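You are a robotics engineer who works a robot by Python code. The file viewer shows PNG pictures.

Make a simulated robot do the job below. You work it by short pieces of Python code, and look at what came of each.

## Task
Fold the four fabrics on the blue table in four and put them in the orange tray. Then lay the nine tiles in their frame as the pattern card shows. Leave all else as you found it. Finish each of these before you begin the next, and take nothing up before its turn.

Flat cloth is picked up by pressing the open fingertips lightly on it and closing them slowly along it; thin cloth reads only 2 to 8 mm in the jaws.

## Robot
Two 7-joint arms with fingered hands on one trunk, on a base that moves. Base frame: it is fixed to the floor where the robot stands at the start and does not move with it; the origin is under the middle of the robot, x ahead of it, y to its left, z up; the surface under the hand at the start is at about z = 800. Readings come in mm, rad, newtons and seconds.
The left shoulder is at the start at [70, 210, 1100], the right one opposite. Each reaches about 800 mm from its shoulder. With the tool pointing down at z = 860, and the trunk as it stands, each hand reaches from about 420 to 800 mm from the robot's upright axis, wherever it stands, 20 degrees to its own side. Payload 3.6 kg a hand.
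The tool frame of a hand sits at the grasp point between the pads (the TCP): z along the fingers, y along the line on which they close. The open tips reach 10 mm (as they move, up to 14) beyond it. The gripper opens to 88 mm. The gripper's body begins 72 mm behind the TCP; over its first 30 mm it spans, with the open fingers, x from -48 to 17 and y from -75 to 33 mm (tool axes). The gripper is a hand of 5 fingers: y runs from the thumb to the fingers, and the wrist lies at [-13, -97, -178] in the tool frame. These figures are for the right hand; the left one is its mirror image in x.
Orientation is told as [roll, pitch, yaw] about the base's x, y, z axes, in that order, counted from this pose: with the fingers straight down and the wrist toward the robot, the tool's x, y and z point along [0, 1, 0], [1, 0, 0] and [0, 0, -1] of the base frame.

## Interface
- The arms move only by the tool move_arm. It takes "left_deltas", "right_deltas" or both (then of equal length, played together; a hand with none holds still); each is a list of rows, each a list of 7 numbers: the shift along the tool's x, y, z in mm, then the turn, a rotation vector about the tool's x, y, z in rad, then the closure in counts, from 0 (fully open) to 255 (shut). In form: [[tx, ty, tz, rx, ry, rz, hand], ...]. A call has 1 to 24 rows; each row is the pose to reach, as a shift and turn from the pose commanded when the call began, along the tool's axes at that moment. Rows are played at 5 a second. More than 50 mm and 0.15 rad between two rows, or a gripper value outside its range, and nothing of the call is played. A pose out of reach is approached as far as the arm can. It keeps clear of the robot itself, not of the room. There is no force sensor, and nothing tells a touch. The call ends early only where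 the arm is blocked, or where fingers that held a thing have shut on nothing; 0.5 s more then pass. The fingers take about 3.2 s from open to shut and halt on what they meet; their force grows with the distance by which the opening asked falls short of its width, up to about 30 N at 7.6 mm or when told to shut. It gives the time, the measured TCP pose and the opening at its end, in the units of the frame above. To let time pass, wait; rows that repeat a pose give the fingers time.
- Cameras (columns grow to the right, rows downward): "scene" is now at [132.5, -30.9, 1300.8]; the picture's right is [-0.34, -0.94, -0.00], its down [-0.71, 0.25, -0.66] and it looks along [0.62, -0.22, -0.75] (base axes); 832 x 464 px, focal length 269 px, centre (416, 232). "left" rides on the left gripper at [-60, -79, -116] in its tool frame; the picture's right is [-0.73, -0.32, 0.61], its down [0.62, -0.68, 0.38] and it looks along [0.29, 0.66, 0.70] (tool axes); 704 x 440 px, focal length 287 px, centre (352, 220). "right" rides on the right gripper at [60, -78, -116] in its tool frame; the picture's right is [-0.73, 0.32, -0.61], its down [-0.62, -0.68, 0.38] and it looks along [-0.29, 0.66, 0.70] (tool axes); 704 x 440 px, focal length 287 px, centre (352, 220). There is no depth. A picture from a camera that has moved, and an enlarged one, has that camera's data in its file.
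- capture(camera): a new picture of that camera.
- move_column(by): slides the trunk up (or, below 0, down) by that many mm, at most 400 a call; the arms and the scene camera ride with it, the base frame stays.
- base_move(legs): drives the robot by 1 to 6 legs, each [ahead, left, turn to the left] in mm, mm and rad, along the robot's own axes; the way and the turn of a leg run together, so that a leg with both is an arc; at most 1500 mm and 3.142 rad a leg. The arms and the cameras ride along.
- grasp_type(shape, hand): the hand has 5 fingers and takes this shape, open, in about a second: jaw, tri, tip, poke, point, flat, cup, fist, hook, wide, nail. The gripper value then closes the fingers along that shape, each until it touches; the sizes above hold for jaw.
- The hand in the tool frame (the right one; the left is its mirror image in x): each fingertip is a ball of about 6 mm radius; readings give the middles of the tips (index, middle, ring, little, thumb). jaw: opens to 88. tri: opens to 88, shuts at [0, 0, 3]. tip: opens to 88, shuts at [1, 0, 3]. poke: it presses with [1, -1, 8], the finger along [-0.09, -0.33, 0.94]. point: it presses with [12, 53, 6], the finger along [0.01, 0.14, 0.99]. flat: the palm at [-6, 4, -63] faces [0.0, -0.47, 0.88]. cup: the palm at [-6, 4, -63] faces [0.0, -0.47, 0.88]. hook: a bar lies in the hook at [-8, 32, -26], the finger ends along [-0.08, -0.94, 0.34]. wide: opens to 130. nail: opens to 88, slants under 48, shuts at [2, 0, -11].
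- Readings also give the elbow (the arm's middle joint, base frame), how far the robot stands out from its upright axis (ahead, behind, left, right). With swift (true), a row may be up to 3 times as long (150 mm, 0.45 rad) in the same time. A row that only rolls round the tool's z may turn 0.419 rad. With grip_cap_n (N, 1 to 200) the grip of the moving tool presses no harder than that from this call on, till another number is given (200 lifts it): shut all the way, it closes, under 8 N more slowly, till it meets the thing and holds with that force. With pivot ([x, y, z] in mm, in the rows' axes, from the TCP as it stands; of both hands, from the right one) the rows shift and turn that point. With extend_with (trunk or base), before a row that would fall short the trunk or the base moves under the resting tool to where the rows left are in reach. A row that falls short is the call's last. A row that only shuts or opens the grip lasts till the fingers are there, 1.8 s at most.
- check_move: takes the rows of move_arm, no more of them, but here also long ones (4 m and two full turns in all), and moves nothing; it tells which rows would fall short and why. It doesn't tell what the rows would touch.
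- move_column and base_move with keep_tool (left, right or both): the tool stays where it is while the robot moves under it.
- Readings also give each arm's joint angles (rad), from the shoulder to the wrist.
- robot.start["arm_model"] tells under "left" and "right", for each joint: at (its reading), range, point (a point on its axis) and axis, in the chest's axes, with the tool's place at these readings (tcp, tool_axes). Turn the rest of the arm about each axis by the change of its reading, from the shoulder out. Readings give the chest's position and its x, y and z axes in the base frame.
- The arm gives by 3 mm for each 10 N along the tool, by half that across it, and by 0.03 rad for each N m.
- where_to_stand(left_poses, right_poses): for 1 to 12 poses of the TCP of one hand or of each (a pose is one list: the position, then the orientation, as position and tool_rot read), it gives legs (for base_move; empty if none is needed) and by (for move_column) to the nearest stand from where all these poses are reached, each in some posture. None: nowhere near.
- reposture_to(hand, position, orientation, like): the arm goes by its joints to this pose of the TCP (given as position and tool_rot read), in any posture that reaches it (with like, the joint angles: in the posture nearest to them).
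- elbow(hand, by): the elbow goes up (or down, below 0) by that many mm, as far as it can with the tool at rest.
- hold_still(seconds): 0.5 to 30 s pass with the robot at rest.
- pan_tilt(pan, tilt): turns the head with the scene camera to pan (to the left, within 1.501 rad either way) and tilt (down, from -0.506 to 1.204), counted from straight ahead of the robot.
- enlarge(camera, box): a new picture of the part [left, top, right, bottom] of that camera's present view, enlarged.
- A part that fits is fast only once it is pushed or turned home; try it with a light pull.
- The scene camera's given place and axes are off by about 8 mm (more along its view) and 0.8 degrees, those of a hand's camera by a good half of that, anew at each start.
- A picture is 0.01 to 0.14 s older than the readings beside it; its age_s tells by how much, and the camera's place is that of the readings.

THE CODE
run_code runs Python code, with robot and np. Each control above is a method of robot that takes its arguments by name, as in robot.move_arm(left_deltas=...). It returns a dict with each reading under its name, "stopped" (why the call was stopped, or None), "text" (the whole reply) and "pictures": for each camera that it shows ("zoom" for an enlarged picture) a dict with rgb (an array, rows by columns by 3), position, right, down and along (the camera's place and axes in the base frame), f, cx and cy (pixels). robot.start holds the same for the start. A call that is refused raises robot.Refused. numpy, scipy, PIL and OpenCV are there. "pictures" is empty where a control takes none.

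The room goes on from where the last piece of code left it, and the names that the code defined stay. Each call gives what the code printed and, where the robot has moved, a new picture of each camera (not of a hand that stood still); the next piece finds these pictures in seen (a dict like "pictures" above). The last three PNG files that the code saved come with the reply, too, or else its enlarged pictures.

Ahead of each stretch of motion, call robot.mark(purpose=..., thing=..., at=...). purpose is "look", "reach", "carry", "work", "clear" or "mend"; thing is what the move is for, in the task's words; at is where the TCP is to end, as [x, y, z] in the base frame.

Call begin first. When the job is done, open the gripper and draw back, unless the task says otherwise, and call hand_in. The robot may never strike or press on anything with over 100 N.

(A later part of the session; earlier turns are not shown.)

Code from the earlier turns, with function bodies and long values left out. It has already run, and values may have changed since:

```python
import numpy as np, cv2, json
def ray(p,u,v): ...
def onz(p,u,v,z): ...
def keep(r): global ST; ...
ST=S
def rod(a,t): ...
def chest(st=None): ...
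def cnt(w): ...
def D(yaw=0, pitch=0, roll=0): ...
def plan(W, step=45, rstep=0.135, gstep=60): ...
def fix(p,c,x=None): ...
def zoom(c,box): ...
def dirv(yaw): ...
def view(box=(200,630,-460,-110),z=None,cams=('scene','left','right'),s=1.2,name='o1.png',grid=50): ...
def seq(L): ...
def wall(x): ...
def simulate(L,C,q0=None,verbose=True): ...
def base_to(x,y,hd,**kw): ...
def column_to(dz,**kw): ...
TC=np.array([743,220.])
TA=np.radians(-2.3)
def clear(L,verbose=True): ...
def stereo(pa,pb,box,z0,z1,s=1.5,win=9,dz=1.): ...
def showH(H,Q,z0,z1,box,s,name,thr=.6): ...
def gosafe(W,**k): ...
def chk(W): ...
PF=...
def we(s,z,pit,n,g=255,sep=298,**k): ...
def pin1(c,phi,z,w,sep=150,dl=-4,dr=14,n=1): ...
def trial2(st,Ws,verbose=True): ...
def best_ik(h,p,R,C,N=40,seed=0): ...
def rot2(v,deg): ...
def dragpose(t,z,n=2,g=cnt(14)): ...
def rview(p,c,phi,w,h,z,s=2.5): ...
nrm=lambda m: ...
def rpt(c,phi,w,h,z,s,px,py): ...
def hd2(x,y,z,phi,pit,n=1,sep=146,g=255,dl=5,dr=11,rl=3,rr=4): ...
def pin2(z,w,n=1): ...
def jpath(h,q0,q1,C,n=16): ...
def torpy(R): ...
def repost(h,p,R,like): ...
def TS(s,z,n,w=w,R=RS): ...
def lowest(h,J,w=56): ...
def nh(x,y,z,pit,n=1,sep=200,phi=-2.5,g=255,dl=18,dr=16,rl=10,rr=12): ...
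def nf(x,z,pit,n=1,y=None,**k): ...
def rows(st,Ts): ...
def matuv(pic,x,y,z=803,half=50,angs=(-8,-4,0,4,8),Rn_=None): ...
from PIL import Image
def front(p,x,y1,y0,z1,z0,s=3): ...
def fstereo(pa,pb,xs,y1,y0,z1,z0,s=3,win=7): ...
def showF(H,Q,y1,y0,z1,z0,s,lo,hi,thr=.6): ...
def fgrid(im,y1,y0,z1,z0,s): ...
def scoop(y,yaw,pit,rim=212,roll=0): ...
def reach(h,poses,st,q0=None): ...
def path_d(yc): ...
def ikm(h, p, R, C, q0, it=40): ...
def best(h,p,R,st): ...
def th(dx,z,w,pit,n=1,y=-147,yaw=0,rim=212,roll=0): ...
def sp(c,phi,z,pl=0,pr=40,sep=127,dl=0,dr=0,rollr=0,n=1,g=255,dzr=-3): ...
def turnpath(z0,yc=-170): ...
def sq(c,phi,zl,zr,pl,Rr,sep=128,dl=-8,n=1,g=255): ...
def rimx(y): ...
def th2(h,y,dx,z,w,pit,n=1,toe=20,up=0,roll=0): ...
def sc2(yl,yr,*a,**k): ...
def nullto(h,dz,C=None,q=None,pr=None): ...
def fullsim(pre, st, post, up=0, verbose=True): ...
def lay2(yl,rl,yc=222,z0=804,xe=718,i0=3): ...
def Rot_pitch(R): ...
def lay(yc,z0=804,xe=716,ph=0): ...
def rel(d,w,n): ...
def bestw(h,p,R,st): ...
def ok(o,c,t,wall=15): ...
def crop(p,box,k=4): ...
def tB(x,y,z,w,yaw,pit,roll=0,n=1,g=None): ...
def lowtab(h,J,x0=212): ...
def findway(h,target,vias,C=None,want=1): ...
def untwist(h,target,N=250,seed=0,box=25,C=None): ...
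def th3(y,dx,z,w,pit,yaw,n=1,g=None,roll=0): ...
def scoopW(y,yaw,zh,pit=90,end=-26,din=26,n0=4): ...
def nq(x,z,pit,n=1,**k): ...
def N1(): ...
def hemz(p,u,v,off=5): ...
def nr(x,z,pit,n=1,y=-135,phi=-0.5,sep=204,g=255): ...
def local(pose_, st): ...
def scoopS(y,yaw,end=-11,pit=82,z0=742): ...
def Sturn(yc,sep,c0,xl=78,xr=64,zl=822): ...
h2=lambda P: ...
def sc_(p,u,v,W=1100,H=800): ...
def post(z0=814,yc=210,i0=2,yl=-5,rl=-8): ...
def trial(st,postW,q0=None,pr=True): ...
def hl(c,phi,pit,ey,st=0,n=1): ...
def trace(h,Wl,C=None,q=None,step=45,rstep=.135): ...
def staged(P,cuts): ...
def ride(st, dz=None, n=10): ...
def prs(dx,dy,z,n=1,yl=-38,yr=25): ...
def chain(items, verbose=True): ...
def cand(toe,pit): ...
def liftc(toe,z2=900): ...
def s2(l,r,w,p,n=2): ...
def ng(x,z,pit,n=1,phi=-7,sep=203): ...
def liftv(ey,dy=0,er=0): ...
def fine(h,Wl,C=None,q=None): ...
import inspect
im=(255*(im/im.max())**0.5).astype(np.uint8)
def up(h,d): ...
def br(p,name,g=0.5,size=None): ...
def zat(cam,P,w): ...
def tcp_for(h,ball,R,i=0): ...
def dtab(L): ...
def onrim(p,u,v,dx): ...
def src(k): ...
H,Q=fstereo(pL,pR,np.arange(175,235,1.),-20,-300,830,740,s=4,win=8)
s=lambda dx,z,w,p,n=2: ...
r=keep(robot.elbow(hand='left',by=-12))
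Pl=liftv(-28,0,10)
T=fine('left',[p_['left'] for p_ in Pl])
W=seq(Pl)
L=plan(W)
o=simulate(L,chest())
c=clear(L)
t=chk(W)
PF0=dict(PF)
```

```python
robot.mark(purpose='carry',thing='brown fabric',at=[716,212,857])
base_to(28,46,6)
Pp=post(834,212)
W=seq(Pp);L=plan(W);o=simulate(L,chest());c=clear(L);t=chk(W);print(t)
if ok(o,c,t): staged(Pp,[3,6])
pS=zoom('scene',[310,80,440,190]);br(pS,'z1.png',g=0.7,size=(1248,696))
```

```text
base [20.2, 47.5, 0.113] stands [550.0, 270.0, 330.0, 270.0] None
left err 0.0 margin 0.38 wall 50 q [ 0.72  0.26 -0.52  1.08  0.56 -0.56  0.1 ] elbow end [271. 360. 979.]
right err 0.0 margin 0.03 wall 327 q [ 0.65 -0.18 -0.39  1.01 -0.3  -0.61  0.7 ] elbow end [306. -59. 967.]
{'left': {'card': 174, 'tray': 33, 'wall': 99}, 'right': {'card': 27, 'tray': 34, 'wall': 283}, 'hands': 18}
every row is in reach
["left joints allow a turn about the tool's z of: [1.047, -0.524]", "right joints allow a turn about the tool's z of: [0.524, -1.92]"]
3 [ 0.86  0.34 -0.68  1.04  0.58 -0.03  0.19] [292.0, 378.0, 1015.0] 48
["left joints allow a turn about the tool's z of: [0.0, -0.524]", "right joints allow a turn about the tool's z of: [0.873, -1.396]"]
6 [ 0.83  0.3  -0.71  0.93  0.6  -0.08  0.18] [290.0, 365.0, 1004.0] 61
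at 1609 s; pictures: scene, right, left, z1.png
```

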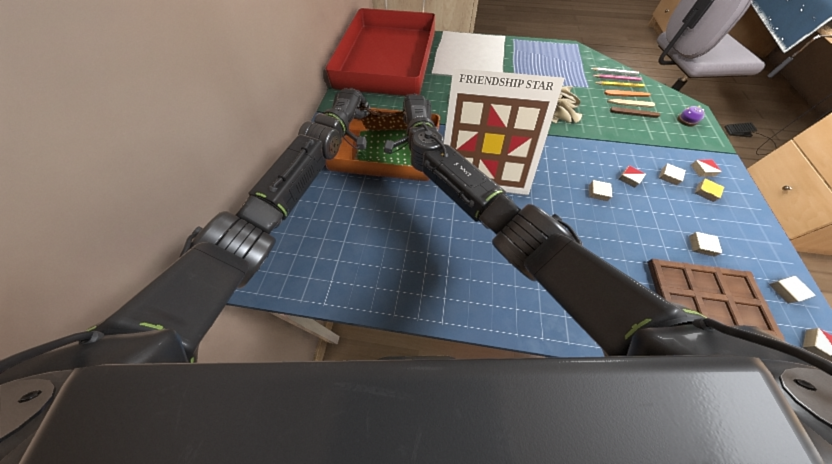

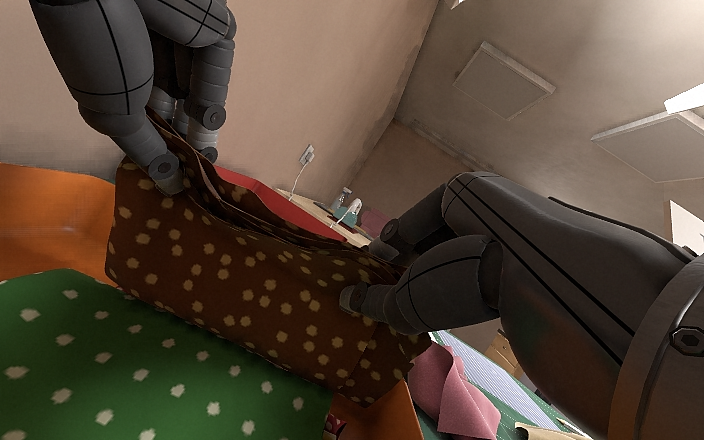

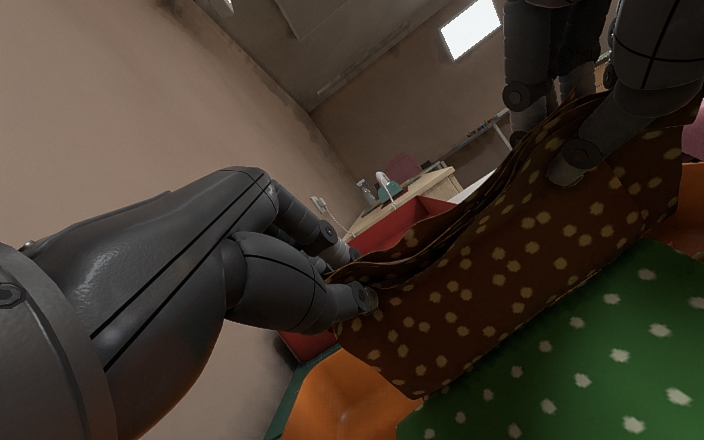

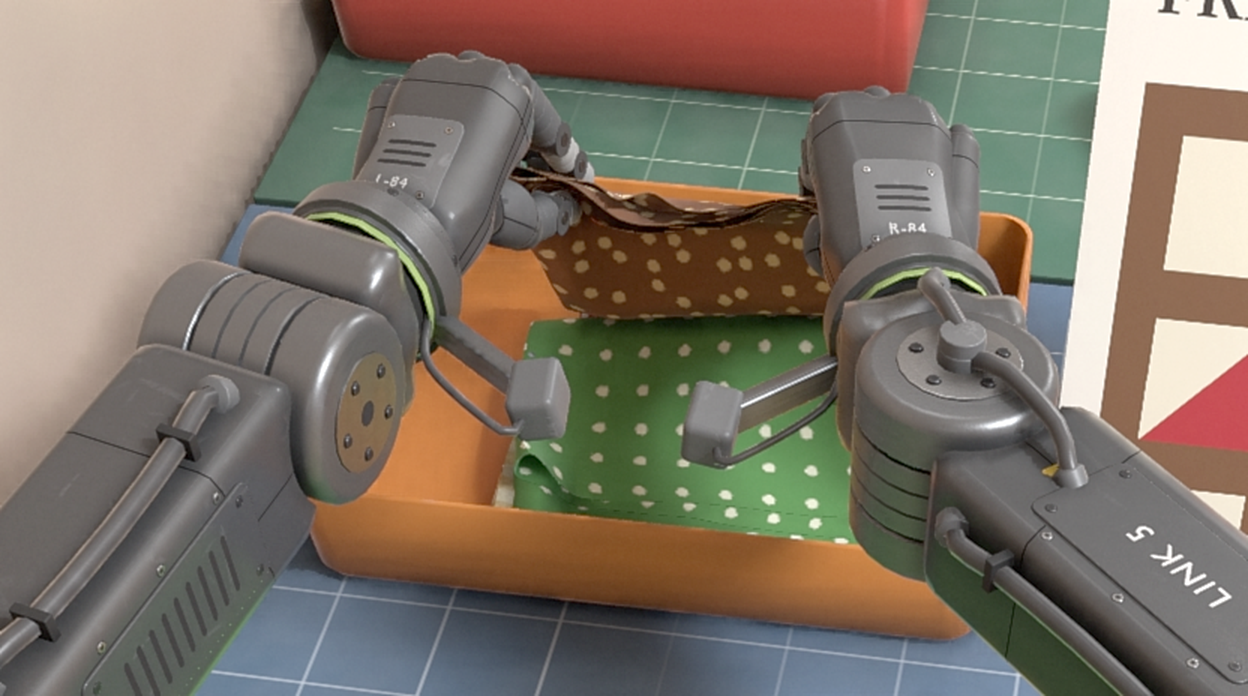

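```python
Pp2=post(834,217)
W=seq(Pp2[6:]);L=plan(W);o=simulate(L,chest());c=clear(L);t=chk(W);print(t)
if ok(o,c,t): gosafe(W)
pS=zoom('scene',[310,80,440,190]);br(pS,'z1.png',g=0.7,size=(1248,696))
```

```text
left err 0.0 margin 0.71 wall 47 q [ 0.76  0.34 -0.66  1.09  0.59 -0.52  0.22] elbow end [274. 379. 990.]
right err 0.0 margin 0.40 wall 323 q [ 0.82  0.03 -0.92  1.01 -0.17 -0.68  1.19] elbow end [ 349. -108.  993.]
{'left': {'card': 183, 'tray': 32, 'wall': 102}, 'right': {'card': 36, 'tray': 34, 'wall': 280}, 'hands': 18}
every row is in reach
["left joints allow a turn about the tool's z of: [0.175, -1.745]", "right joints allow a turn about the tool's z of: [0.873, -0.698]"]
 left p=[716.7 270.6 858.3] err=[-0.78 -1.86  1.89] rerr=[-0.13  0.21  0.  ] w=0.0 elb=[270.0, 378.0, 989.0] q=[ 0.75  0.34 -0.65  1.11  0.57 -0.54  0.24]
 right p=[713.5 159.8 858.8] err=[-1.02 -1.74  1.21] rerr=[-0.12  0.11  0.08] w=0.0 elb=[345.0, -113.0, 991.0] q=[ 0.81  0.04 -0.91  1.03 -0.18 -0.69  1.18]
 t 1611.0 chest [22.8, 51.6, 1189.6] stands [750.0, 270.0, 370.0, 280.0] stopped: None
at 1611 s; pictures: scene, right, left, z1.png
```

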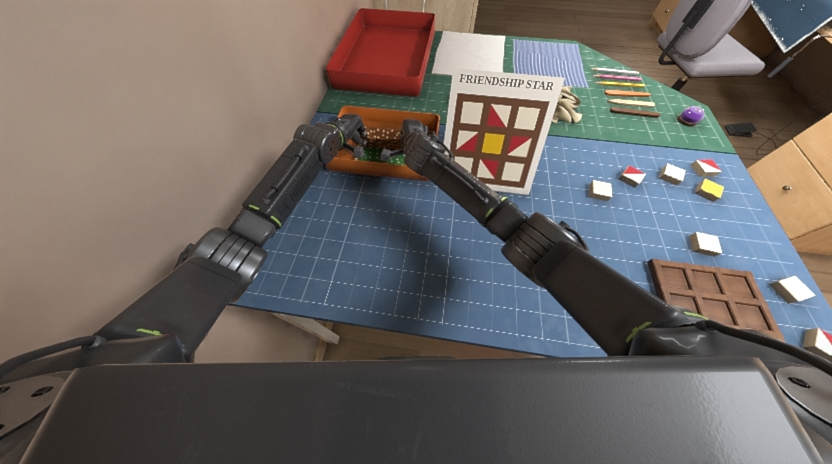

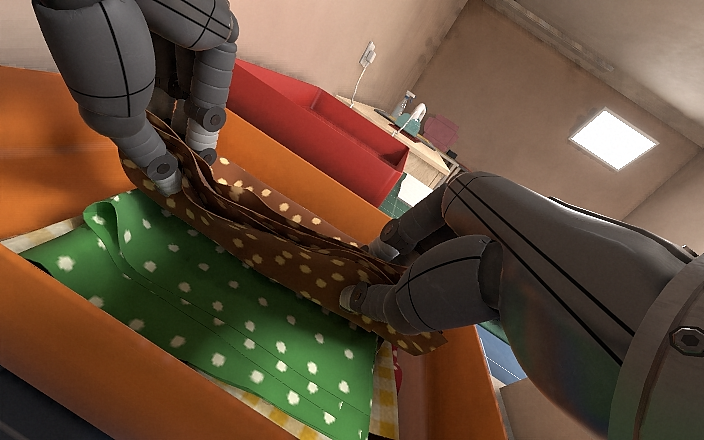

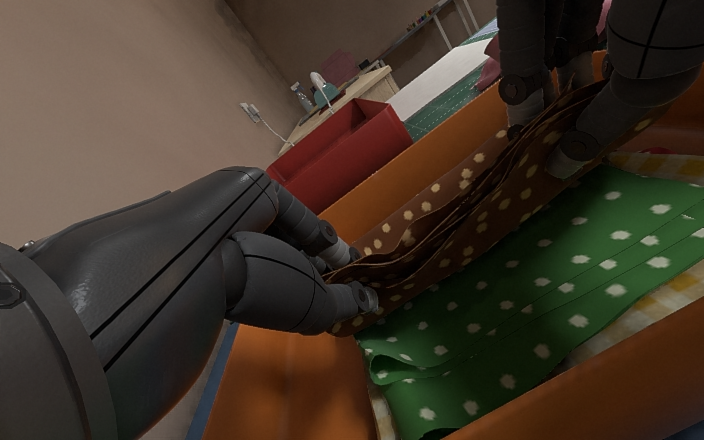

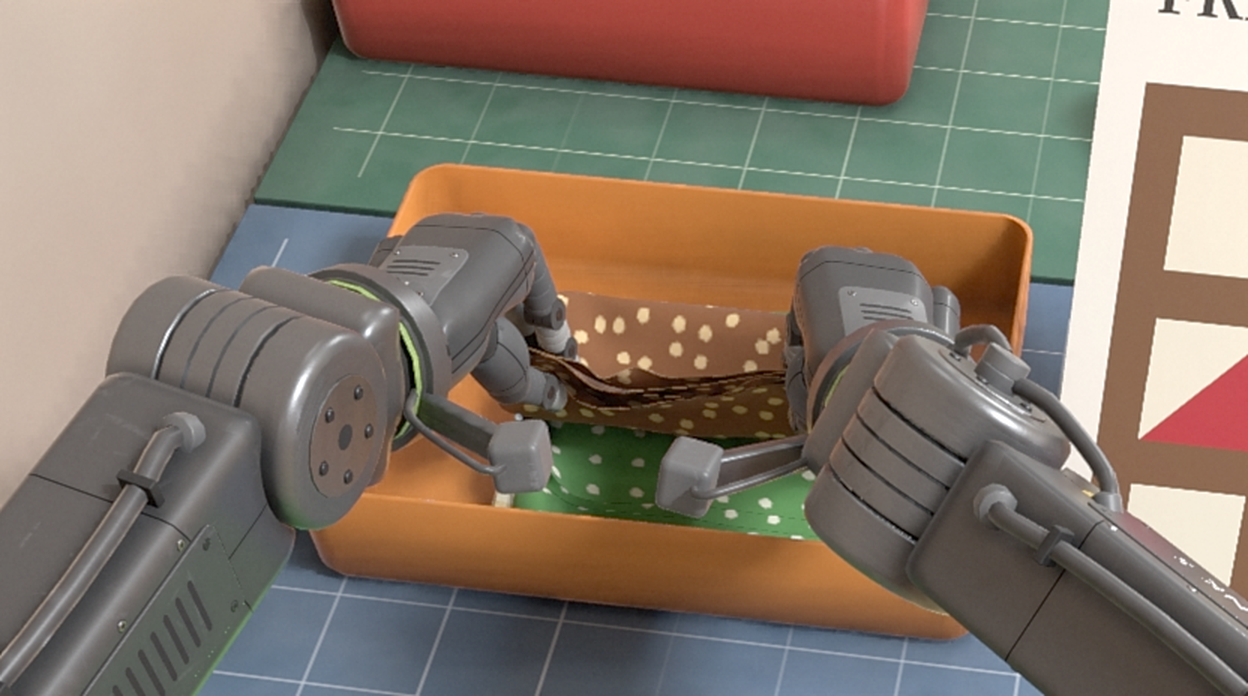

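```python
Pp=[rel([-6,0,-4],0,2),rel([-7,0,2],40,6),rel([-18,0,22],44,2),rel([-20,0,56],44,2)]
W=seq(Pp);L=plan(W);o=simulate(L,chest());c=clear(L);t=chk(W);print(t)
robot.mark(purpose='clear',thing='brown fabric',at=[696,216,913])
if ok(o,c,t): gosafe(W)
V=view((630,860,70,370),z=840,cams=('left','right'),s=2.4,name='o1.png')
pS=zoom('scene',[310,80,440,190]);br(pS,'z1.png',g=0.7,size=(1248,696))
```

```text
left err 0.0 margin 0.69 wall 27 q [ 0.73  0.41 -0.61  1.35  0.53 -0.72  0.32] elbow end [262. 400. 990.]
right err 0.0 margin 0.44 wall 324 q [ 0.82  0.1  -0.9   1.27 -0.09 -0.89  1.1 ] elbow end [ 351. -128.  993.]
{'left': {'card': 190, 'tray': 19, 'wall': 104}, 'right': {'card': 38, 'tray': 20, 'wall': 280}, 'hands': 18}
every row is in reach
["left joints allow a turn about the tool's z of: [1.396, -1.571]", "right joints allow a turn about the tool's z of: [1.047, -0.873]"]
 left p=[696.7 270.5 913.4] err=[-0.78 -1.96  0.99] rerr=[-0.01  0.33 -0.01] w=42.8 elb=[258.0, 398.0, 989.0] q=[ 0.72  0.41 -0.6   1.37  0.52 -0.73  0.33]
 right p=[693.7 160.4 914.2] err=[-0.82 -1.14  0.61] rerr=[-0.09  0.16 -0.02] w=43.2 elb=[349.0, -133.0, 994.0] q=[ 0.82  0.11 -0.91  1.29 -0.09 -0.9   1.12]
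 t 1615.1 chest [22.6, 51.6, 1189.8] stands [740.0, 270.0, 390.0, 300.0] stopped: None
at 1615 s; pictures: scene, right, left, o1.png, z1.png
```

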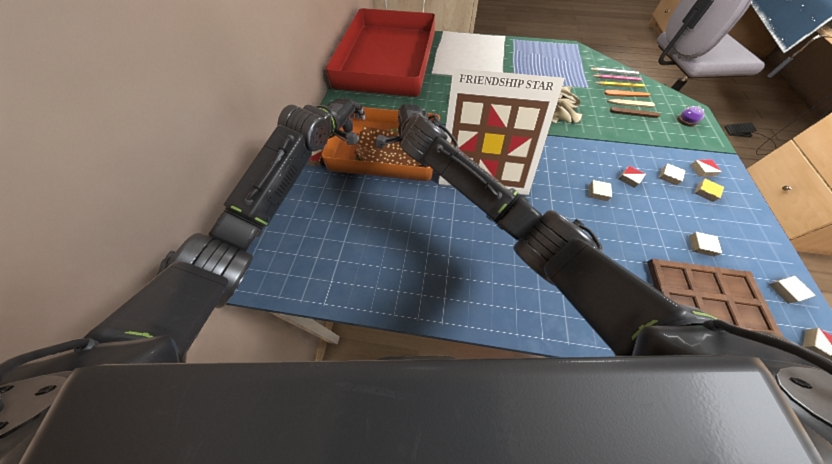

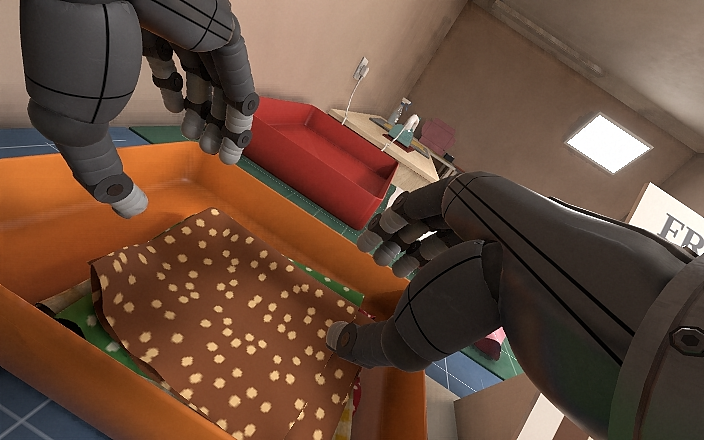

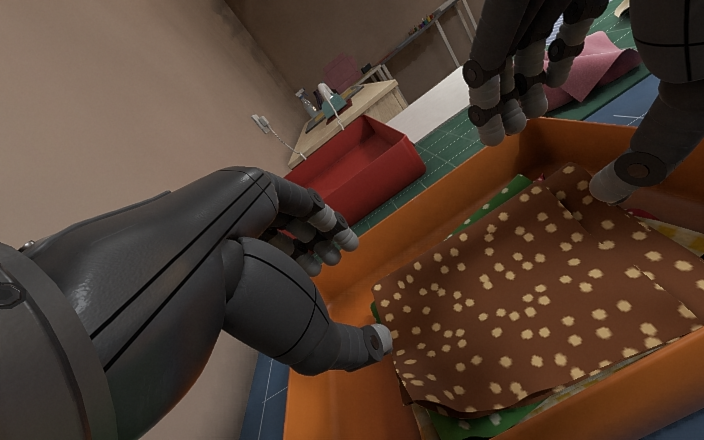

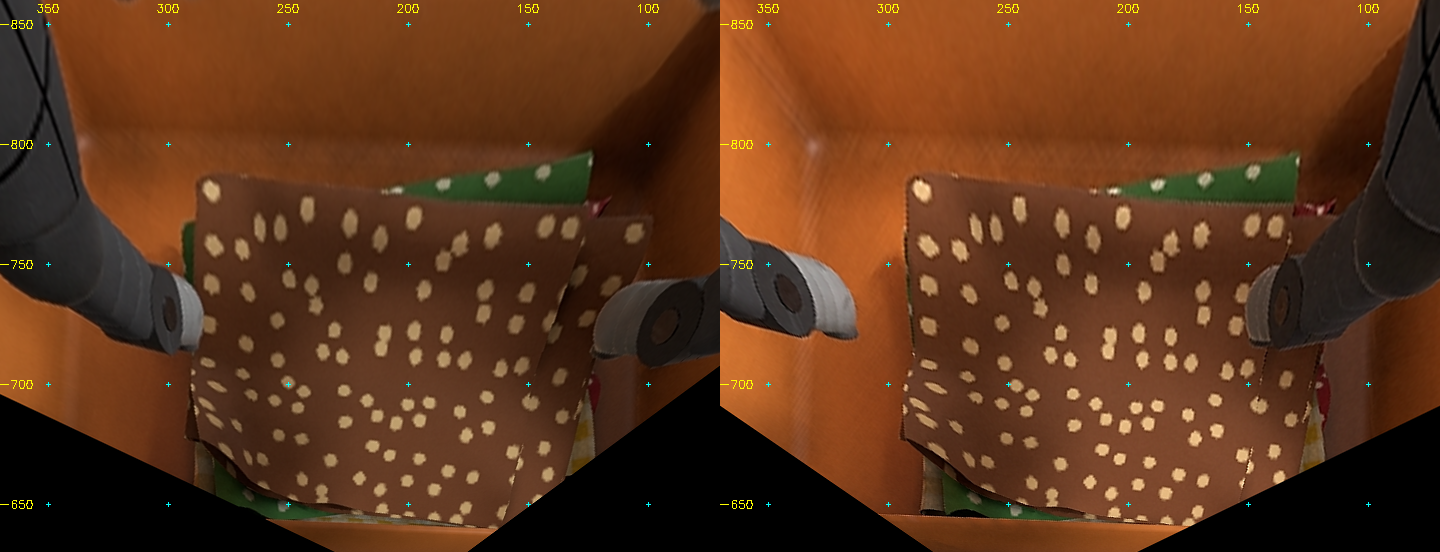

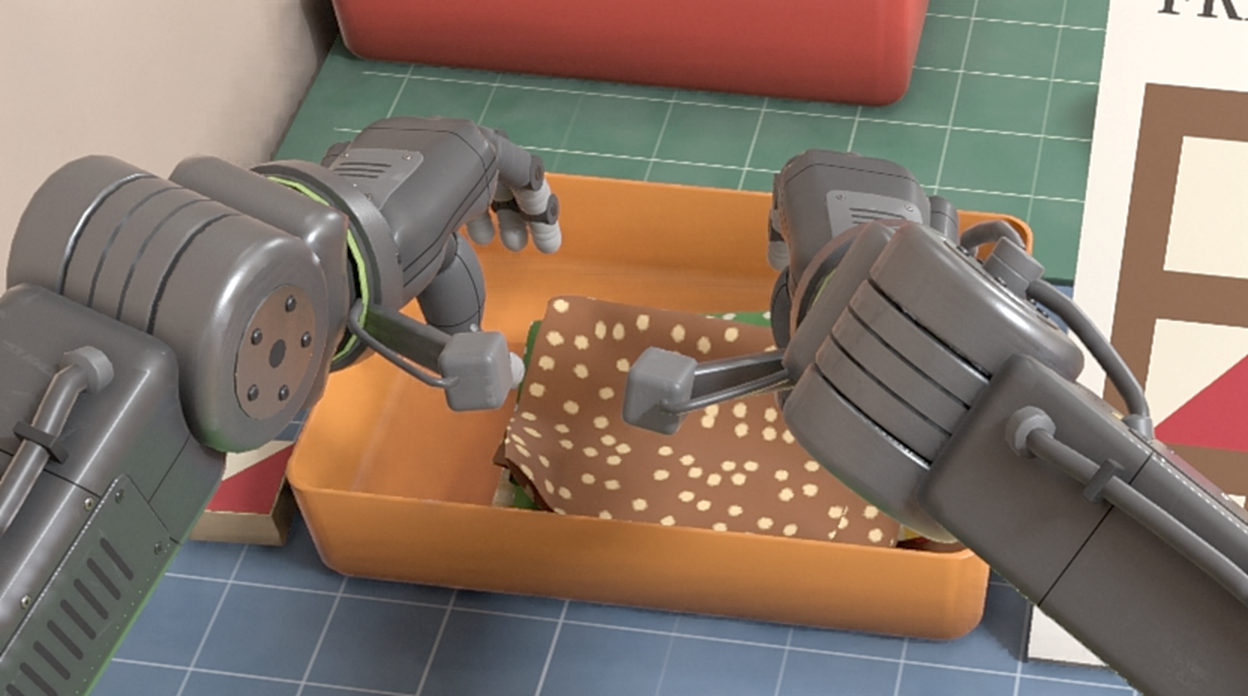

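```python
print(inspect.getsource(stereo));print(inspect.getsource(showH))
pL=V['left'];pR=V['right']
H,Q=stereo(pL,pR,np.arange(810,875,1.),640,820,100,310,s=3)
im=showH(H,Q,640,820,100,310,3,810,875)
Image.fromarray(im).save('a.png')
```

```text
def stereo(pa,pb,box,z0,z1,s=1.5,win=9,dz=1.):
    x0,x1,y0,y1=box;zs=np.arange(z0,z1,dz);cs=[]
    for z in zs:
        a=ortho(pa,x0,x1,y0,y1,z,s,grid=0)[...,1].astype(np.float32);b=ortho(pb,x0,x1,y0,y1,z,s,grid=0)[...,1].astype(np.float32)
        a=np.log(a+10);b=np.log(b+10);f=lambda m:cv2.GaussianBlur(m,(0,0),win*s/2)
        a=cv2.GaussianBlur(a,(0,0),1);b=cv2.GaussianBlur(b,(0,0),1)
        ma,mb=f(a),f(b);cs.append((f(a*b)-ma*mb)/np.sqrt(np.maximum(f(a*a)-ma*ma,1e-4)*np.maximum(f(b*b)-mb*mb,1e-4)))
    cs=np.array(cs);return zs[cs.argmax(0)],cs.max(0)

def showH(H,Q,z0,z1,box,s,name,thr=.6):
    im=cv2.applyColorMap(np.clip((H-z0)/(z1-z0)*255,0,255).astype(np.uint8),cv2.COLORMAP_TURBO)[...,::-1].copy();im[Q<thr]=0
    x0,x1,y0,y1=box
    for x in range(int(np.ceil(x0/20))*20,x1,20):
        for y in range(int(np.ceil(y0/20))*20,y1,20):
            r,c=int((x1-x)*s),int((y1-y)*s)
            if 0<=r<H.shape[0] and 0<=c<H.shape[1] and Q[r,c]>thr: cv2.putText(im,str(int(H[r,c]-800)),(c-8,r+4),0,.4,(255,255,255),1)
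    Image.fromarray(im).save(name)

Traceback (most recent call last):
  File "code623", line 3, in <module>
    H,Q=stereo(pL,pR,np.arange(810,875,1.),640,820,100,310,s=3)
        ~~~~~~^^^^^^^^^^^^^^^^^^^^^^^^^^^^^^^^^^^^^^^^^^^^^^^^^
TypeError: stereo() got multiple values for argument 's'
at 1615 s; pictures: none, as the robot has not moved
```

```python
box=(640,820,100,310)
H,Q=stereo(pL,pR,box,810,875,s=3)
showH(H,Q,810,875,box,3,'a.png')
p=fix(robot.capture(camera='scene')['pictures']['scene'],'scene')
pT=zoom('scene',[570,140,800,270]);br(pT,'z1.png',g=0.9,size=(1664,928))
```

```text
at 1615 s; pictures: a.png, z1.png
```

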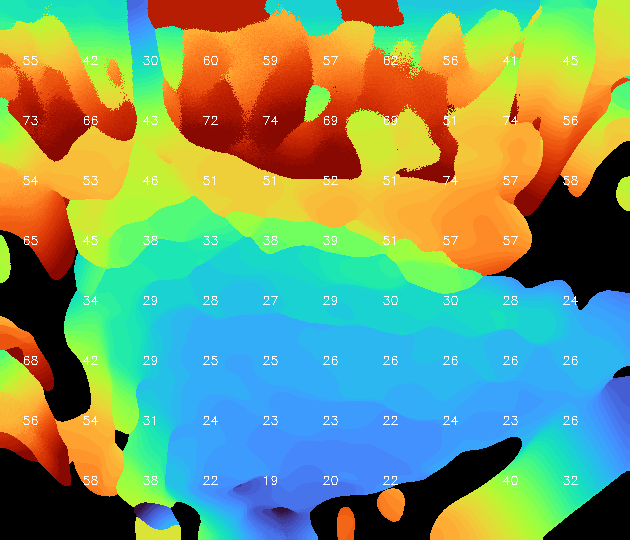

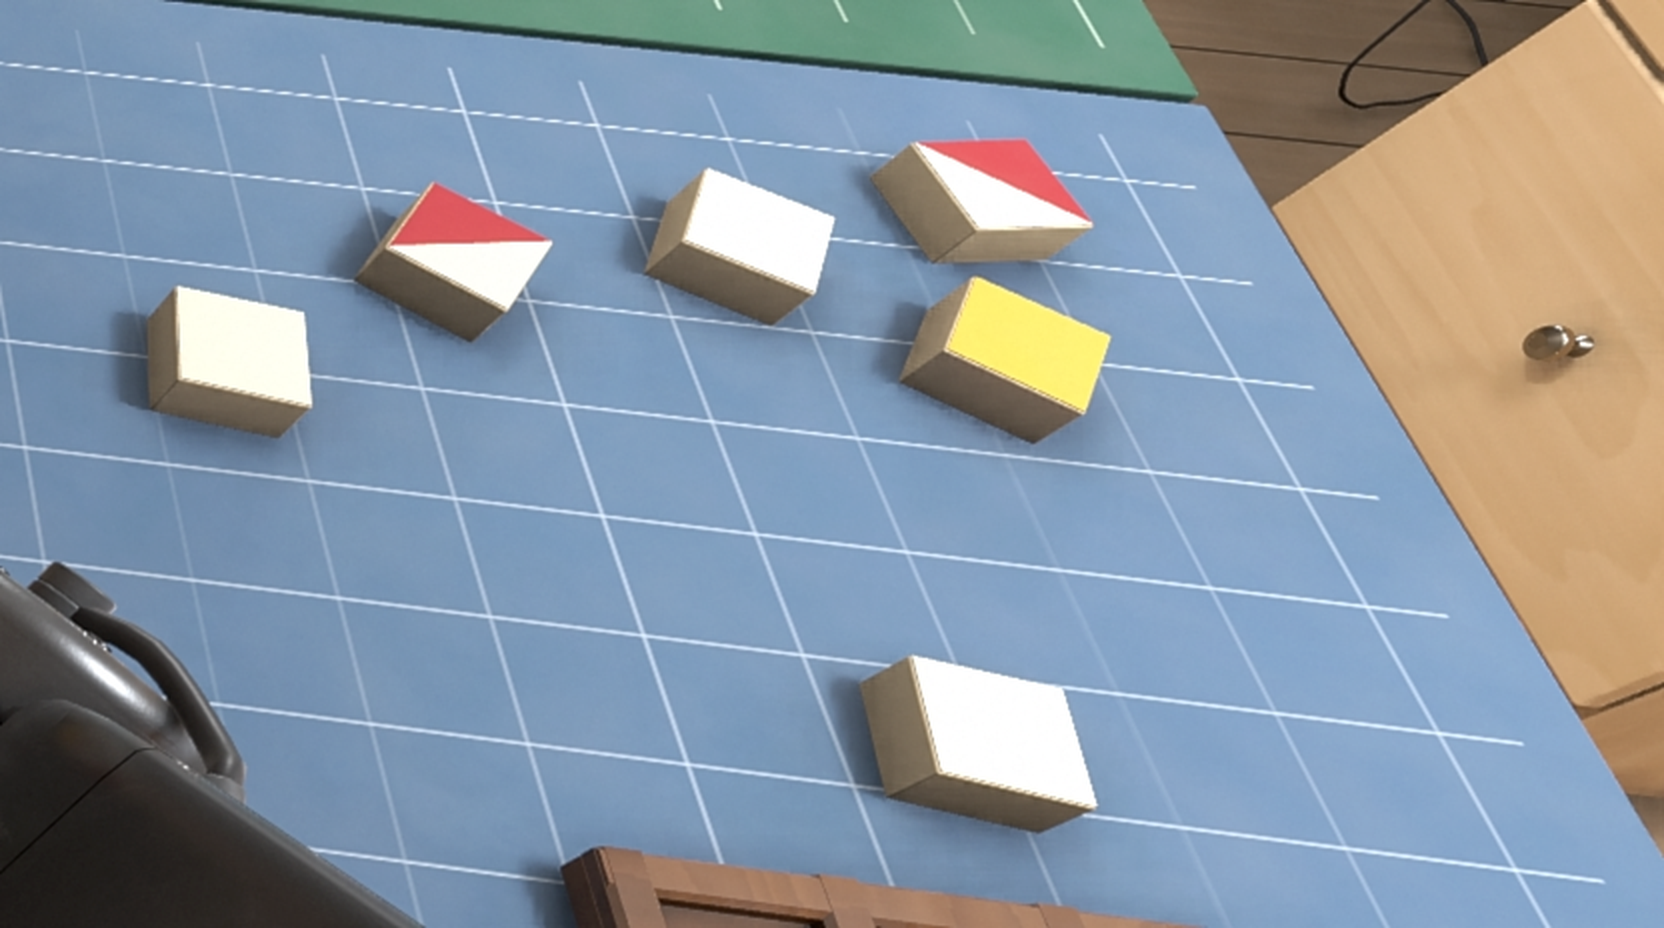

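```python
def hgt(p,b,t,k=2):
    B=onz(p,b[0]/k,b[1]/k,800);o_,d_=ray(p,t[0]/k,t[1]/k)
    s_=((B[:2]-o_[:2])@d_[:2])/(d_[:2]@d_[:2]);X=o_+s_*d_;return B.round(1),X.round(1)
for b,t_ in [((888,795),(940,768)),((1040,830),(1097,805)),((862,683),(912,657)),((150,408),(178,378)),((280,436),(311,405)),((901,382),(946,349)),((1035,442),(1086,410)),((471,341),(506,308)),((935,261),(977,229))]:
    print(hgt(pT,b,t_))
TOP={'c1':[(177,287),(304,311),(311,405),(178,378)],'h1':[(435,183),(552,240),(506,308),(389,245)],'c2':[(708,168),(834,216),(816,291),(685,239)],
     'h2':[(1027,139),(1092,223),(977,229),(917,142)],'y':[(975,277),(1110,336),(1086,410),(946,349)],'c3':[(912,656),(1065,688),(1097,805),(940,768)]}
for n,cs in TOP.items():
    X=np.array([onz(pT,u/2,v/2,826) for u,v in cs]);c_=X.mean(0);d=X[0]-c_
    print(n,c_.round(1),'sides',np.linalg.norm(X-np.roll(X,1,0),axis=1).round(1),'first corner dir',np.degrees(np.arctan2(d[1],d[0])).round(1))
```

```text
(array([ 480.3, -557.5,  800. ]), array([ 480.7, -557.3,  819.3]))
(array([ 472., -602.,  800.]), array([ 472.1, -602. ,  819. ]))
(array([ 523.9, -565.9,  800. ]), array([ 523.6, -566.1,  818.6]))
(array([ 619.9, -348.6,  800. ]), array([ 619.8, -348.6,  818.1]))
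(array([ 611.5, -393.6,  800. ]), array([ 611.7, -393.4,  818.5]))
(array([ 660.8, -632.3,  800. ]), array([ 661.2, -632. ,  819. ]))
(array([ 636.7, -670.1,  800. ]), array([ 636.8, -670. ,  819.3]))
(array([ 664.9, -477.3,  800. ]), array([ 665.1, -477. ,  819. ]))
(array([ 724.4, -669.9,  800. ]), array([ 724.6, -669.7,  817.9]))
c1 [ 631.2 -369.5  826. ] sides [44.5 44.5 45.  45.2] first corner dir 34.5
h1 [ 689.6 -466.4  826. ] sides [43.1 43.6 45.1 43.8] first corner dir 8.1
c2 [ 708.6 -577.9  826. ] sides [44.1 44.  44.5 44.8] first corner dir 16.2
h2 [ 741.8 -679.1  826. ] sides [43.7 43.4 45.2 44.8] first corner dir -37.8
y [ 661.  -654.4  826. ] sides [44.4 44.3 43.4 44.8] first corner dir 11.5
c3 [ 493.7 -576.   826. ] sides [43.  45.4 44.3 44.7] first corner dir 35.7
at 1615 s; pictures: none, as the robot has not moved
```

```python
pH=zoom('scene',[296,140,336,172]);br(pH,'z1.png',g=0.8,size=(1248,696))
for uv,z in [((273,515),819),((200,512),819),((283,545),800),((195,540),800),((292,447),819)]: print(uv,onz(pS,uv[0]/1.5,uv[1]/1.5,z).round(1))
print(wall(680),ST['left_joint angles'],ST['right_joint angles'])
```

```text
(273, 515) [656.4 393.  819. ]
(200, 512) [654.9 425.9 819. ]
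(283, 545) [656.4 394.4 800. ]
(195, 540) [655.4 435.2 800. ]
(292, 447) [698.4 396.1 819. ]
479.6 [0.721, 0.41, -0.599, 1.368, 0.52, -0.73, 0.325] [0.822, 0.106, -0.911, 1.29, -0.089, -0.902, 1.117]
at 1615 s; pictures: z1.png
```

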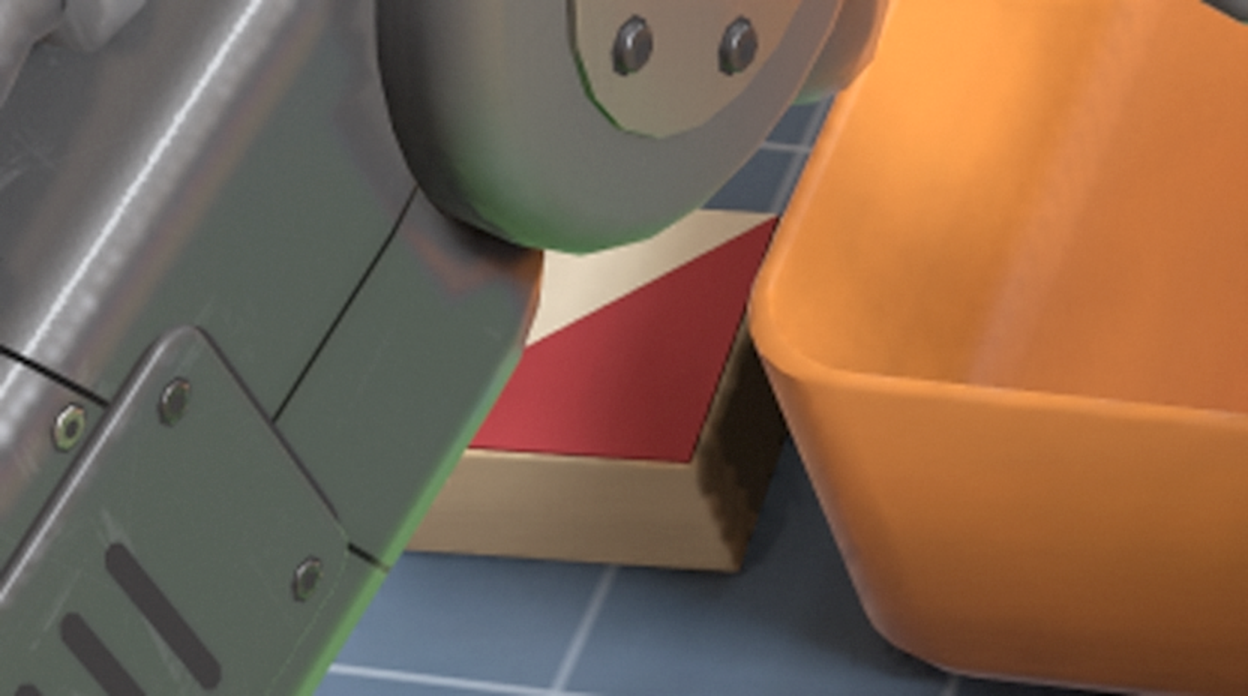

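```python
A=onz(pH,691/1.5,461/1.5,819);B=onz(pH,779/1.5,215/1.5,819);C_=onz(pH,468/1.5,449/1.5,819);print(A,B,C_,np.linalg.norm(B-A))
e1=(B-A)/np.linalg.norm(B-A);yawT=np.degrees(np.arctan2(e1[1],e1[0]));print(yawT,np.degrees(np.arctan2((C_-A)[1],(C_-A)[0]))-90)
H4=A+22.5*e1+22.5*dirv(yawT+90);print(H4)
print('tray rim left',onz(pH,755/1.5,300/1.5,854),TC,TA)
g=cnt(62)
def Rg(yaw,pit,roll): return D(yaw,pit,roll)
for st in [(20,47,6.5,90),(20,20,10,90),(20,0,14,90),(20,40,6.5,40),(20,10,12,40)]:
  for pit,roll in [(15,8),(20,12),(25,10)]:
    R_=Rg(3,pit,roll)
    Wl=[([640,330,925],D(0,22,3),g),([668,405,880],R_,g),([H4[0],H4[1],813],R_,g)]
    Wr=[([600,130,930],D(10,22,8),g),([520,40,930],D(10,18,8),g),([500,20,930],D(10,18,8),g)]
    print(st,pit,roll,end=' ');trial(st,[{'left':a,'right':b} for a,b in zip(Wl,Wr)])
```

```text
[656.97 394.48 819.  ] [701.55 395.22 819.  ] [656.13 423.84 819.  ] 44.587087118356166
0.9578385944416604 1.635955304022076
[679.09 417.35 819.  ]
tray rim left [651.62 373.58 854.  ] [743. 220.] -0.04014257279586958
(20, 47, 6.5, 90) 15 8 [('left', 0, 0.42, 'wall', -8, 'elbz', 978, [0.7, 0.5, -0.6, 1.1, 0.3, -0.7, 0.3]), ('right', 0, 0.03, 'wall', 338, 'elbz', 964, [0.5, 0.6, -0.9, 2.3, 0.1, -1.4, 1.1])] {'left': {'card': 223, 'tray': 25, 'wall': 17}, 'right': {'card': 50, 'tray': 42, 'wall': 295}, 'hands': 38}
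(20, 47, 6.5, 90) 20 12 [('left', 0, 0.42, 'wall', -6, 'elbz', 976, [0.6, 0.5, -0.6, 1.2, 0.1, -0.7, 0.5]), ('right', 0, 0.03, 'wall', 338, 'elbz', 964, [0.5, 0.6, -0.9, 2.3, 0.1, -1.4, 1.1])] {'left': {'card': 223, 'tray': 21, 'wall': 19}, 'right': {'card': 50, 'tray': 42, 'wall': 295}, 'hands': 38}
(20, 47, 6.5, 90) 25 10 [('left', 0, 0.42, 'wall', -6, 'elbz', 968, [0.6, 0.5, -0.5, 1.2, 0.0, -0.5, 0.5]), ('right', 0, 0.03, 'wall', 338, 'elbz', 964, [0.5, 0.6, -0.9, 2.3, 0.1, -1.4, 1.1])] {'left': {'card': 223, 'tray': 21, 'wall': 19}, 'right': {'card': 50, 'tray': 42, 'wall': 295}, 'hands': 38}
(20, 20, 10, 90) 15 8 [('left', 0, 0.48, 'wall', 15, 'elbz', 985, [0.8, 0.4, -0.6, 1.0, 0.4, -0.6, 0.2]), ('right', 0, 0.03, 'wall', 335, 'elbz', 885, [0.0, 0.0, -0.3, 2.3, -0.2, -1.4, 0.3])] {'left': {'card': 233, 'tray': 25, 'wall': 17}, 'right': {'card': 60, 'tray': 42, 'wall': 291}, 'hands': 38}
(20, 20, 10, 90) 20 12 [('left', 0, 0.48, 'wall', 16, 'elbz', 985, [0.7, 0.4, -0.6, 1.0, 0.2, -0.6, 0.4]), ('right', 0, 0.03, 'wall', 335, 'elbz', 885, [0.0, 0.0, -0.3, 2.3, -0.2, -1.4, 0.3])] {'left': {'card': 233, 'tray': 21, 'wall': 19}, 'right': {'card': 60, 'tray': 42, 'wall': 291}, 'hands': 38}
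(20, 20, 10, 90) 25 10 [('left', 0, 0.48, 'wall', 16, 'elbz', 978, [0.7, 0.4, -0.6, 1.0, 0.1, -0.5, 0.4]), ('right', 0, 0.03, 'wall', 335, 'elbz', 885, [0.0, 0.0, -0.3, 2.3, -0.2, -1.4, 0.3])] {'left': {'card': 233, 'tray': 21, 'wall': 19}, 'right': {'card': 60, 'tray': 42, 'wall': 291}, 'hands': 38}
(20, 0, 14, 90) 15 8 [('left', 0, 0.52, 'wall', 21, 'elbz', 990, [0.9, 0.3, -0.7, 0.8, 0.5, -0.5, 0.1]), ('right', 0, 0.03, 'wall', 324, 'elbz', 884, [-0.0, -0.0, -0.3, 2.3, -0.2, -1.4, 0.3])] {'left': {'card': 248, 'tray': 25, 'wall': 17}, 'right': {'card': 69, 'tray': 43, 'wall': 279}, 'hands': 38}
(20, 0, 14, 90) 20 12 [('left', 0, 0.52, 'wall', 34, 'elbz', 990, [0.8, 0.3, -0.7, 0.8, 0.3, -0.5, 0.3]), ('right', 0, 0.03, 'wall', 324, 'elbz', 884, [-0.0, -0.0, -0.3, 2.3, -0.2, -1.4, 0.3])] {'left': {'card': 248, 'tray': 21, 'wall': 19}, 'right': {'card': 69, 'tray': 43, 'wall': 279}, 'hands': 38}
(20, 0, 14, 90) 25 10 [('left', 0, 0.52, 'wall', 29, 'elbz', 990, [0.8, 0.4, -0.6, 0.9, 0.2, -0.4, 0.3]), ('right', 0, 0.03, 'wall', 324, 'elbz', 884, [-0.0, -0.0, -0.3, 2.3, -0.2, -1.4, 0.3])] {'left': {'card': 248, 'tray': 21, 'wall': 19}, 'right': {'card': 69, 'tray': 43, 'wall': 279}, 'hands': 38}
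(20, 40, 6.5, 40) 15 8 [('left', 0, 0.32, 'wall', -13, 'elbz', 940, [0.7, 0.5, -0.6, 1.2, 0.4, -0.8, 0.3]), ('right', 0, 0.03, 'wall', 343, 'elbz', 939, [1.3, 0.8, -1.6, 2.4, 0.3, -1.4, 1.6])] {'left': {'card': 211, 'tray': 12, 'wall': 17}, 'right': {'card': 40, 'tray': 9, 'wall': 300}, 'hands': 38}
(20, 40, 6.5, 40) 20 12 [('left', 0, 0.32, 'wall', -12, 'elbz', 940, [0.7, 0.5, -0.6, 1.3, 0.2, -0.8, 0.4]), ('right', 0, 0.03, 'wall', 343, 'elbz', 939, [1.3, 0.8, -1.6, 2.4, 0.3, -1.4, 1.6])] {'left': {'card': 211, 'tray': 12, 'wall': 19}, 'right': {'card': 40, 'tray': 9, 'wall': 300}, 'hands': 38}
(20, 40, 6.5, 40) 25 10 [('left', 0, 0.32, 'wall', -13, 'elbz', 932, [0.6, 0.5, -0.5, 1.3, 0.1, -0.7, 0.5]), ('right', 0, 0.03, 'wall', 343, 'elbz', 939, [1.3, 0.8, -1.6, 2.4, 0.3, -1.4, 1.6])] {'left': {'card': 211, 'tray': 12, 'wall': 19}, 'right': {'card': 40, 'tray': 9, 'wall': 300}, 'hands': 38}
(20, 10, 12, 40) 15 8 [('left', 0, 0.38, 'wall', 15, 'elbz', 944, [0.8, 0.4, -0.6, 1.0, 0.5, -0.7, 0.2]), ('right', 0, 0.03, 'wall', 329, 'elbz', 937, [1.7, 0.8, -2.0, 2.4, 0.4, -1.4, 2.0])] {'left': {'card': 230, 'tray': 7, 'wall': 17}, 'right': {'card': 61, 'tray': 9, 'wall': 285}, 'hands': 38}
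(20, 10, 12, 40) 20 12 [('left', 0, 0.38, 'wall', 16, 'elbz', 944, [0.8, 0.4, -0.6, 1.1, 0.3, -0.7, 0.3]), ('right', 0, 0.03, 'wall', 329, 'elbz', 937, [1.7, 0.8, -2.0, 2.4, 0.4, -1.4, 2.0])] {'left': {'card': 230, 'tray': 7, 'wall': 19}, 'right': {'card': 61, 'tray': 9, 'wall': 285}, 'hands': 38}
(20, 10, 12, 40) 25 10 [('left', 0, 0.38, 'wall', 16, 'elbz', 944, [0.7, 0.5, -0.6, 1.1, 0.2, -0.6, 0.3]), ('right', 0, 0.03, 'wall', 329, 'elbz', 937, [1.7, 0.8, -2.0, 2.4, 0.4, -1.4, 2.0])] {'left': {'card': 230, 'tray': 7, 'wall': 19}, 'right': {'card': 61, 'tray': 9, 'wall': 285}, 'hands': 38}
at 1615 s; pictures: none, as the robot has not moved
```

```python
for st in [(20,10,12,90),(20,0,14,90),(20,-15,14,90),(20,-20,18,90),(20,-40,18,90)]:
  for pit,roll in [(0,12),(3,16)]:
    R_=D(2,pit,roll)
    Wl=[([660,365,915],D(2,12,8),g),([674,408,868],R_,g),([H4[0],H4[1],815],R_,g),([672,410,875],R_,g),([540,330,900],R_,g)]
    Wr=[([620,140,935],D(16,24,8),g),([560,50,940],D(22,24,8),g),([520,-20,940],D(26,24,8),g),([520,-20,940],D(26,24,8),g),([500,-40,940],D(26,24,8),g)]
    print(st,pit,roll,end=' ');trial(st,[{'left':a,'right':b} for a,b in zip(Wl,Wr)])
  ride(st)
```

```text
(20, 10, 12, 90) 0 12 [('left', 0, 0.03, 'wall', -18, 'elbz', 999, [0.8, 0.7, -0.9, 1.8, 0.5, -1.4, 0.6]), ('right', 0, 0.12, 'wall', 331, 'elbz', 977, [0.3, 1.1, -0.7, 2.4, 0.2, -0.9, 1.1])] {'left': {'card': 241, 'tray': 21, 'wall': 19}, 'right': {'card': 62, 'tray': 43, 'wall': 286}, 'hands': 48}
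(20, 10, 12, 90) 3 16 [('left', 0, 0.03, 'wall', -19, 'elbz', 999, [0.8, 0.7, -0.9, 1.8, 0.4, -1.4, 0.6]), ('right', 0, 0.12, 'wall', 331, 'elbz', 977, [0.3, 1.1, -0.7, 2.4, 0.2, -0.9, 1.1])] {'left': {'card': 241, 'tray': 19, 'wall': 21}, 'right': {'card': 62, 'tray': 43, 'wall': 286}, 'hands': 48}
ride {'left': {'card': 204, 'tray': 39, 'wall': 98}, 'right': {'card': 46, 'tray': 45, 'wall': 270}, 'hands': 18} elbow-wall 33 [[678.0, 295.0, 915.0], [686.0, 184.0, 916.0]]
(20, 0, 14, 90) 0 12 [('left', 0, 0.03, 'wall', -1, 'elbz', 1001, [0.8, 0.6, -0.8, 1.8, 0.5, -1.4, 0.5]), ('right', 0, 0.1, 'wall', 326, 'elbz', 976, [0.3, 1.1, -0.7, 2.4, 0.2, -0.9, 1.1])] {'left': {'card': 249, 'tray': 21, 'wall': 19}, 'right': {'card': 62, 'tray': 43, 'wall': 280}, 'hands': 48}
(20, 0, 14, 90) 3 16 [('left', 0, 0.03, 'wall', 2, 'elbz', 1001, [0.7, 0.6, -0.8, 1.8, 0.4, -1.4, 0.5]), ('right', 0, 0.1, 'wall', 326, 'elbz', 976, [0.3, 1.1, -0.7, 2.4, 0.2, -0.9, 1.1])] {'left': {'card': 249, 'tray': 19, 'wall': 21}, 'right': {'card': 62, 'tray': 43, 'wall': 280}, 'hands': 48}
ride {'left': {'card': 204, 'tray': 37, 'wall': 91}, 'right': {'card': 46, 'tray': 42, 'wall': 262}, 'hands': 18} elbow-wall 33 [[668.0, 308.0, 915.0], [679.0, 197.0, 916.0]]
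(20, -15, 14, 90) 0 12 [('left', 5, 0.06, 'wall', 8, 'elbz', 1002, [0.8, 0.7, -0.8, 1.7, 0.5, -1.4, 0.5]), ('right', 0, 0.11, 'wall', 336, 'elbz', 975, [0.3, 1.0, -0.8, 2.4, 0.2, -1.0, 1.1])] {'left': {'card': 241, 'tray': 21, 'wall': 19}, 'right': {'card': 62, 'tray': 43, 'wall': 290}, 'hands': 48}
(20, -15, 14, 90) 3 16 [('left', 0, 0.04, 'wall', 19, 'elbz', 1002, [0.7, 0.6, -0.7, 1.8, 0.4, -1.4, 0.4]), ('right', 0, 0.11, 'wall', 336, 'elbz', 975, [0.3, 1.0, -0.8, 2.4, 0.2, -1.0, 1.1])] {'left': {'card': 241, 'tray': 19, 'wall': 21}, 'right': {'card': 62, 'tray': 43, 'wall': 290}, 'hands': 48}
ride {'left': {'card': 204, 'tray': 37, 'wall': 106}, 'right': {'card': 46, 'tray': 42, 'wall': 277}, 'hands': 18} elbow-wall 33 [[668.0, 293.0, 915.0], [679.0, 182.0, 916.0]]
(20, -20, 18, 90) 0 12 [('left', 33, 0.06, 'wall', -21, 'elbz', 1004, [1.2, 0.7, -1.4, 1.7, 0.7, -1.1, 0.8]), ('right', 0, 0.07, 'wall', 316, 'elbz', 975, [0.3, 1.1, -0.7, 2.4, 0.1, -1.0, 1.2])] {'left': {'card': 259, 'tray': 21, 'wall': 19}, 'right': {'card': 62, 'tray': 45, 'wall': 264}, 'hands': 47}
(20, -20, 18, 90) 3 16 [('left', 199, 0.03, 'wall', 44, 'elbz', 1004, [1.3, -0.1, -1.1, 0.1, 0.9, -0.9, -0.1]), ('right', 0, 0.07, 'wall', 316, 'elbz', 975, [0.3, 1.1, -0.7, 2.4, 0.1, -1.0, 1.2])] {'left': {'card': 259, 'tray': 19, 'wall': 21}, 'right': {'card': 62, 'tray': 45, 'wall': 264}, 'hands': 47}
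ride {'left': {'card': 204, 'tray': 37, 'wall': 79}, 'right': {'card': 46, 'tray': 38, 'wall': 237}, 'hands': 18} elbow-wall 33 [[645.0, 332.0, 915.0], [664.0, 223.0, 916.0]]
(20, -40, 18, 90) 0 12 [('left', 32, 0.12, 'wall', -9, 'elbz', 1006, [1.4, 0.8, -1.7, 1.6, 0.8, -1.0, 0.8]), ('right', 0, 0.09, 'wall', 329, 'elbz', 973, [0.3, 1.0, -0.7, 2.4, 0.1, -1.1, 1.1])] {'left': {'card': 253, 'tray': 21, 'wall': 19}, 'right': {'card': 62, 'tray': 45, 'wall': 278}, 'hands': 47}
(20, -40, 18, 90) 3 16 [('left', 27, 0.03, 'wall', -2, 'elbz', 1006, [1.1, 0.7, -1.3, 1.7, 0.6, -1.1, 0.7]), ('right', 0, 0.09, 'wall', 329, 'elbz', 973, [0.3, 1.0, -0.7, 2.4, 0.1, -1.1, 1.1])] {'left': {'card': 253, 'tray': 19, 'wall': 21}, 'right': {'card': 62, 'tray': 45, 'wall': 278}, 'hands': 47}
ride {'left': {'card': 204, 'tray': 37, 'wall': 99}, 'right': {'card': 46, 'tray': 38, 'wall': 257}, 'hands': 18} elbow-wall 33 [[645.0, 312.0, 915.0], [664.0, 203.0, 916.0]]
at 1615 s; pictures: none, as the robot has not moved
```

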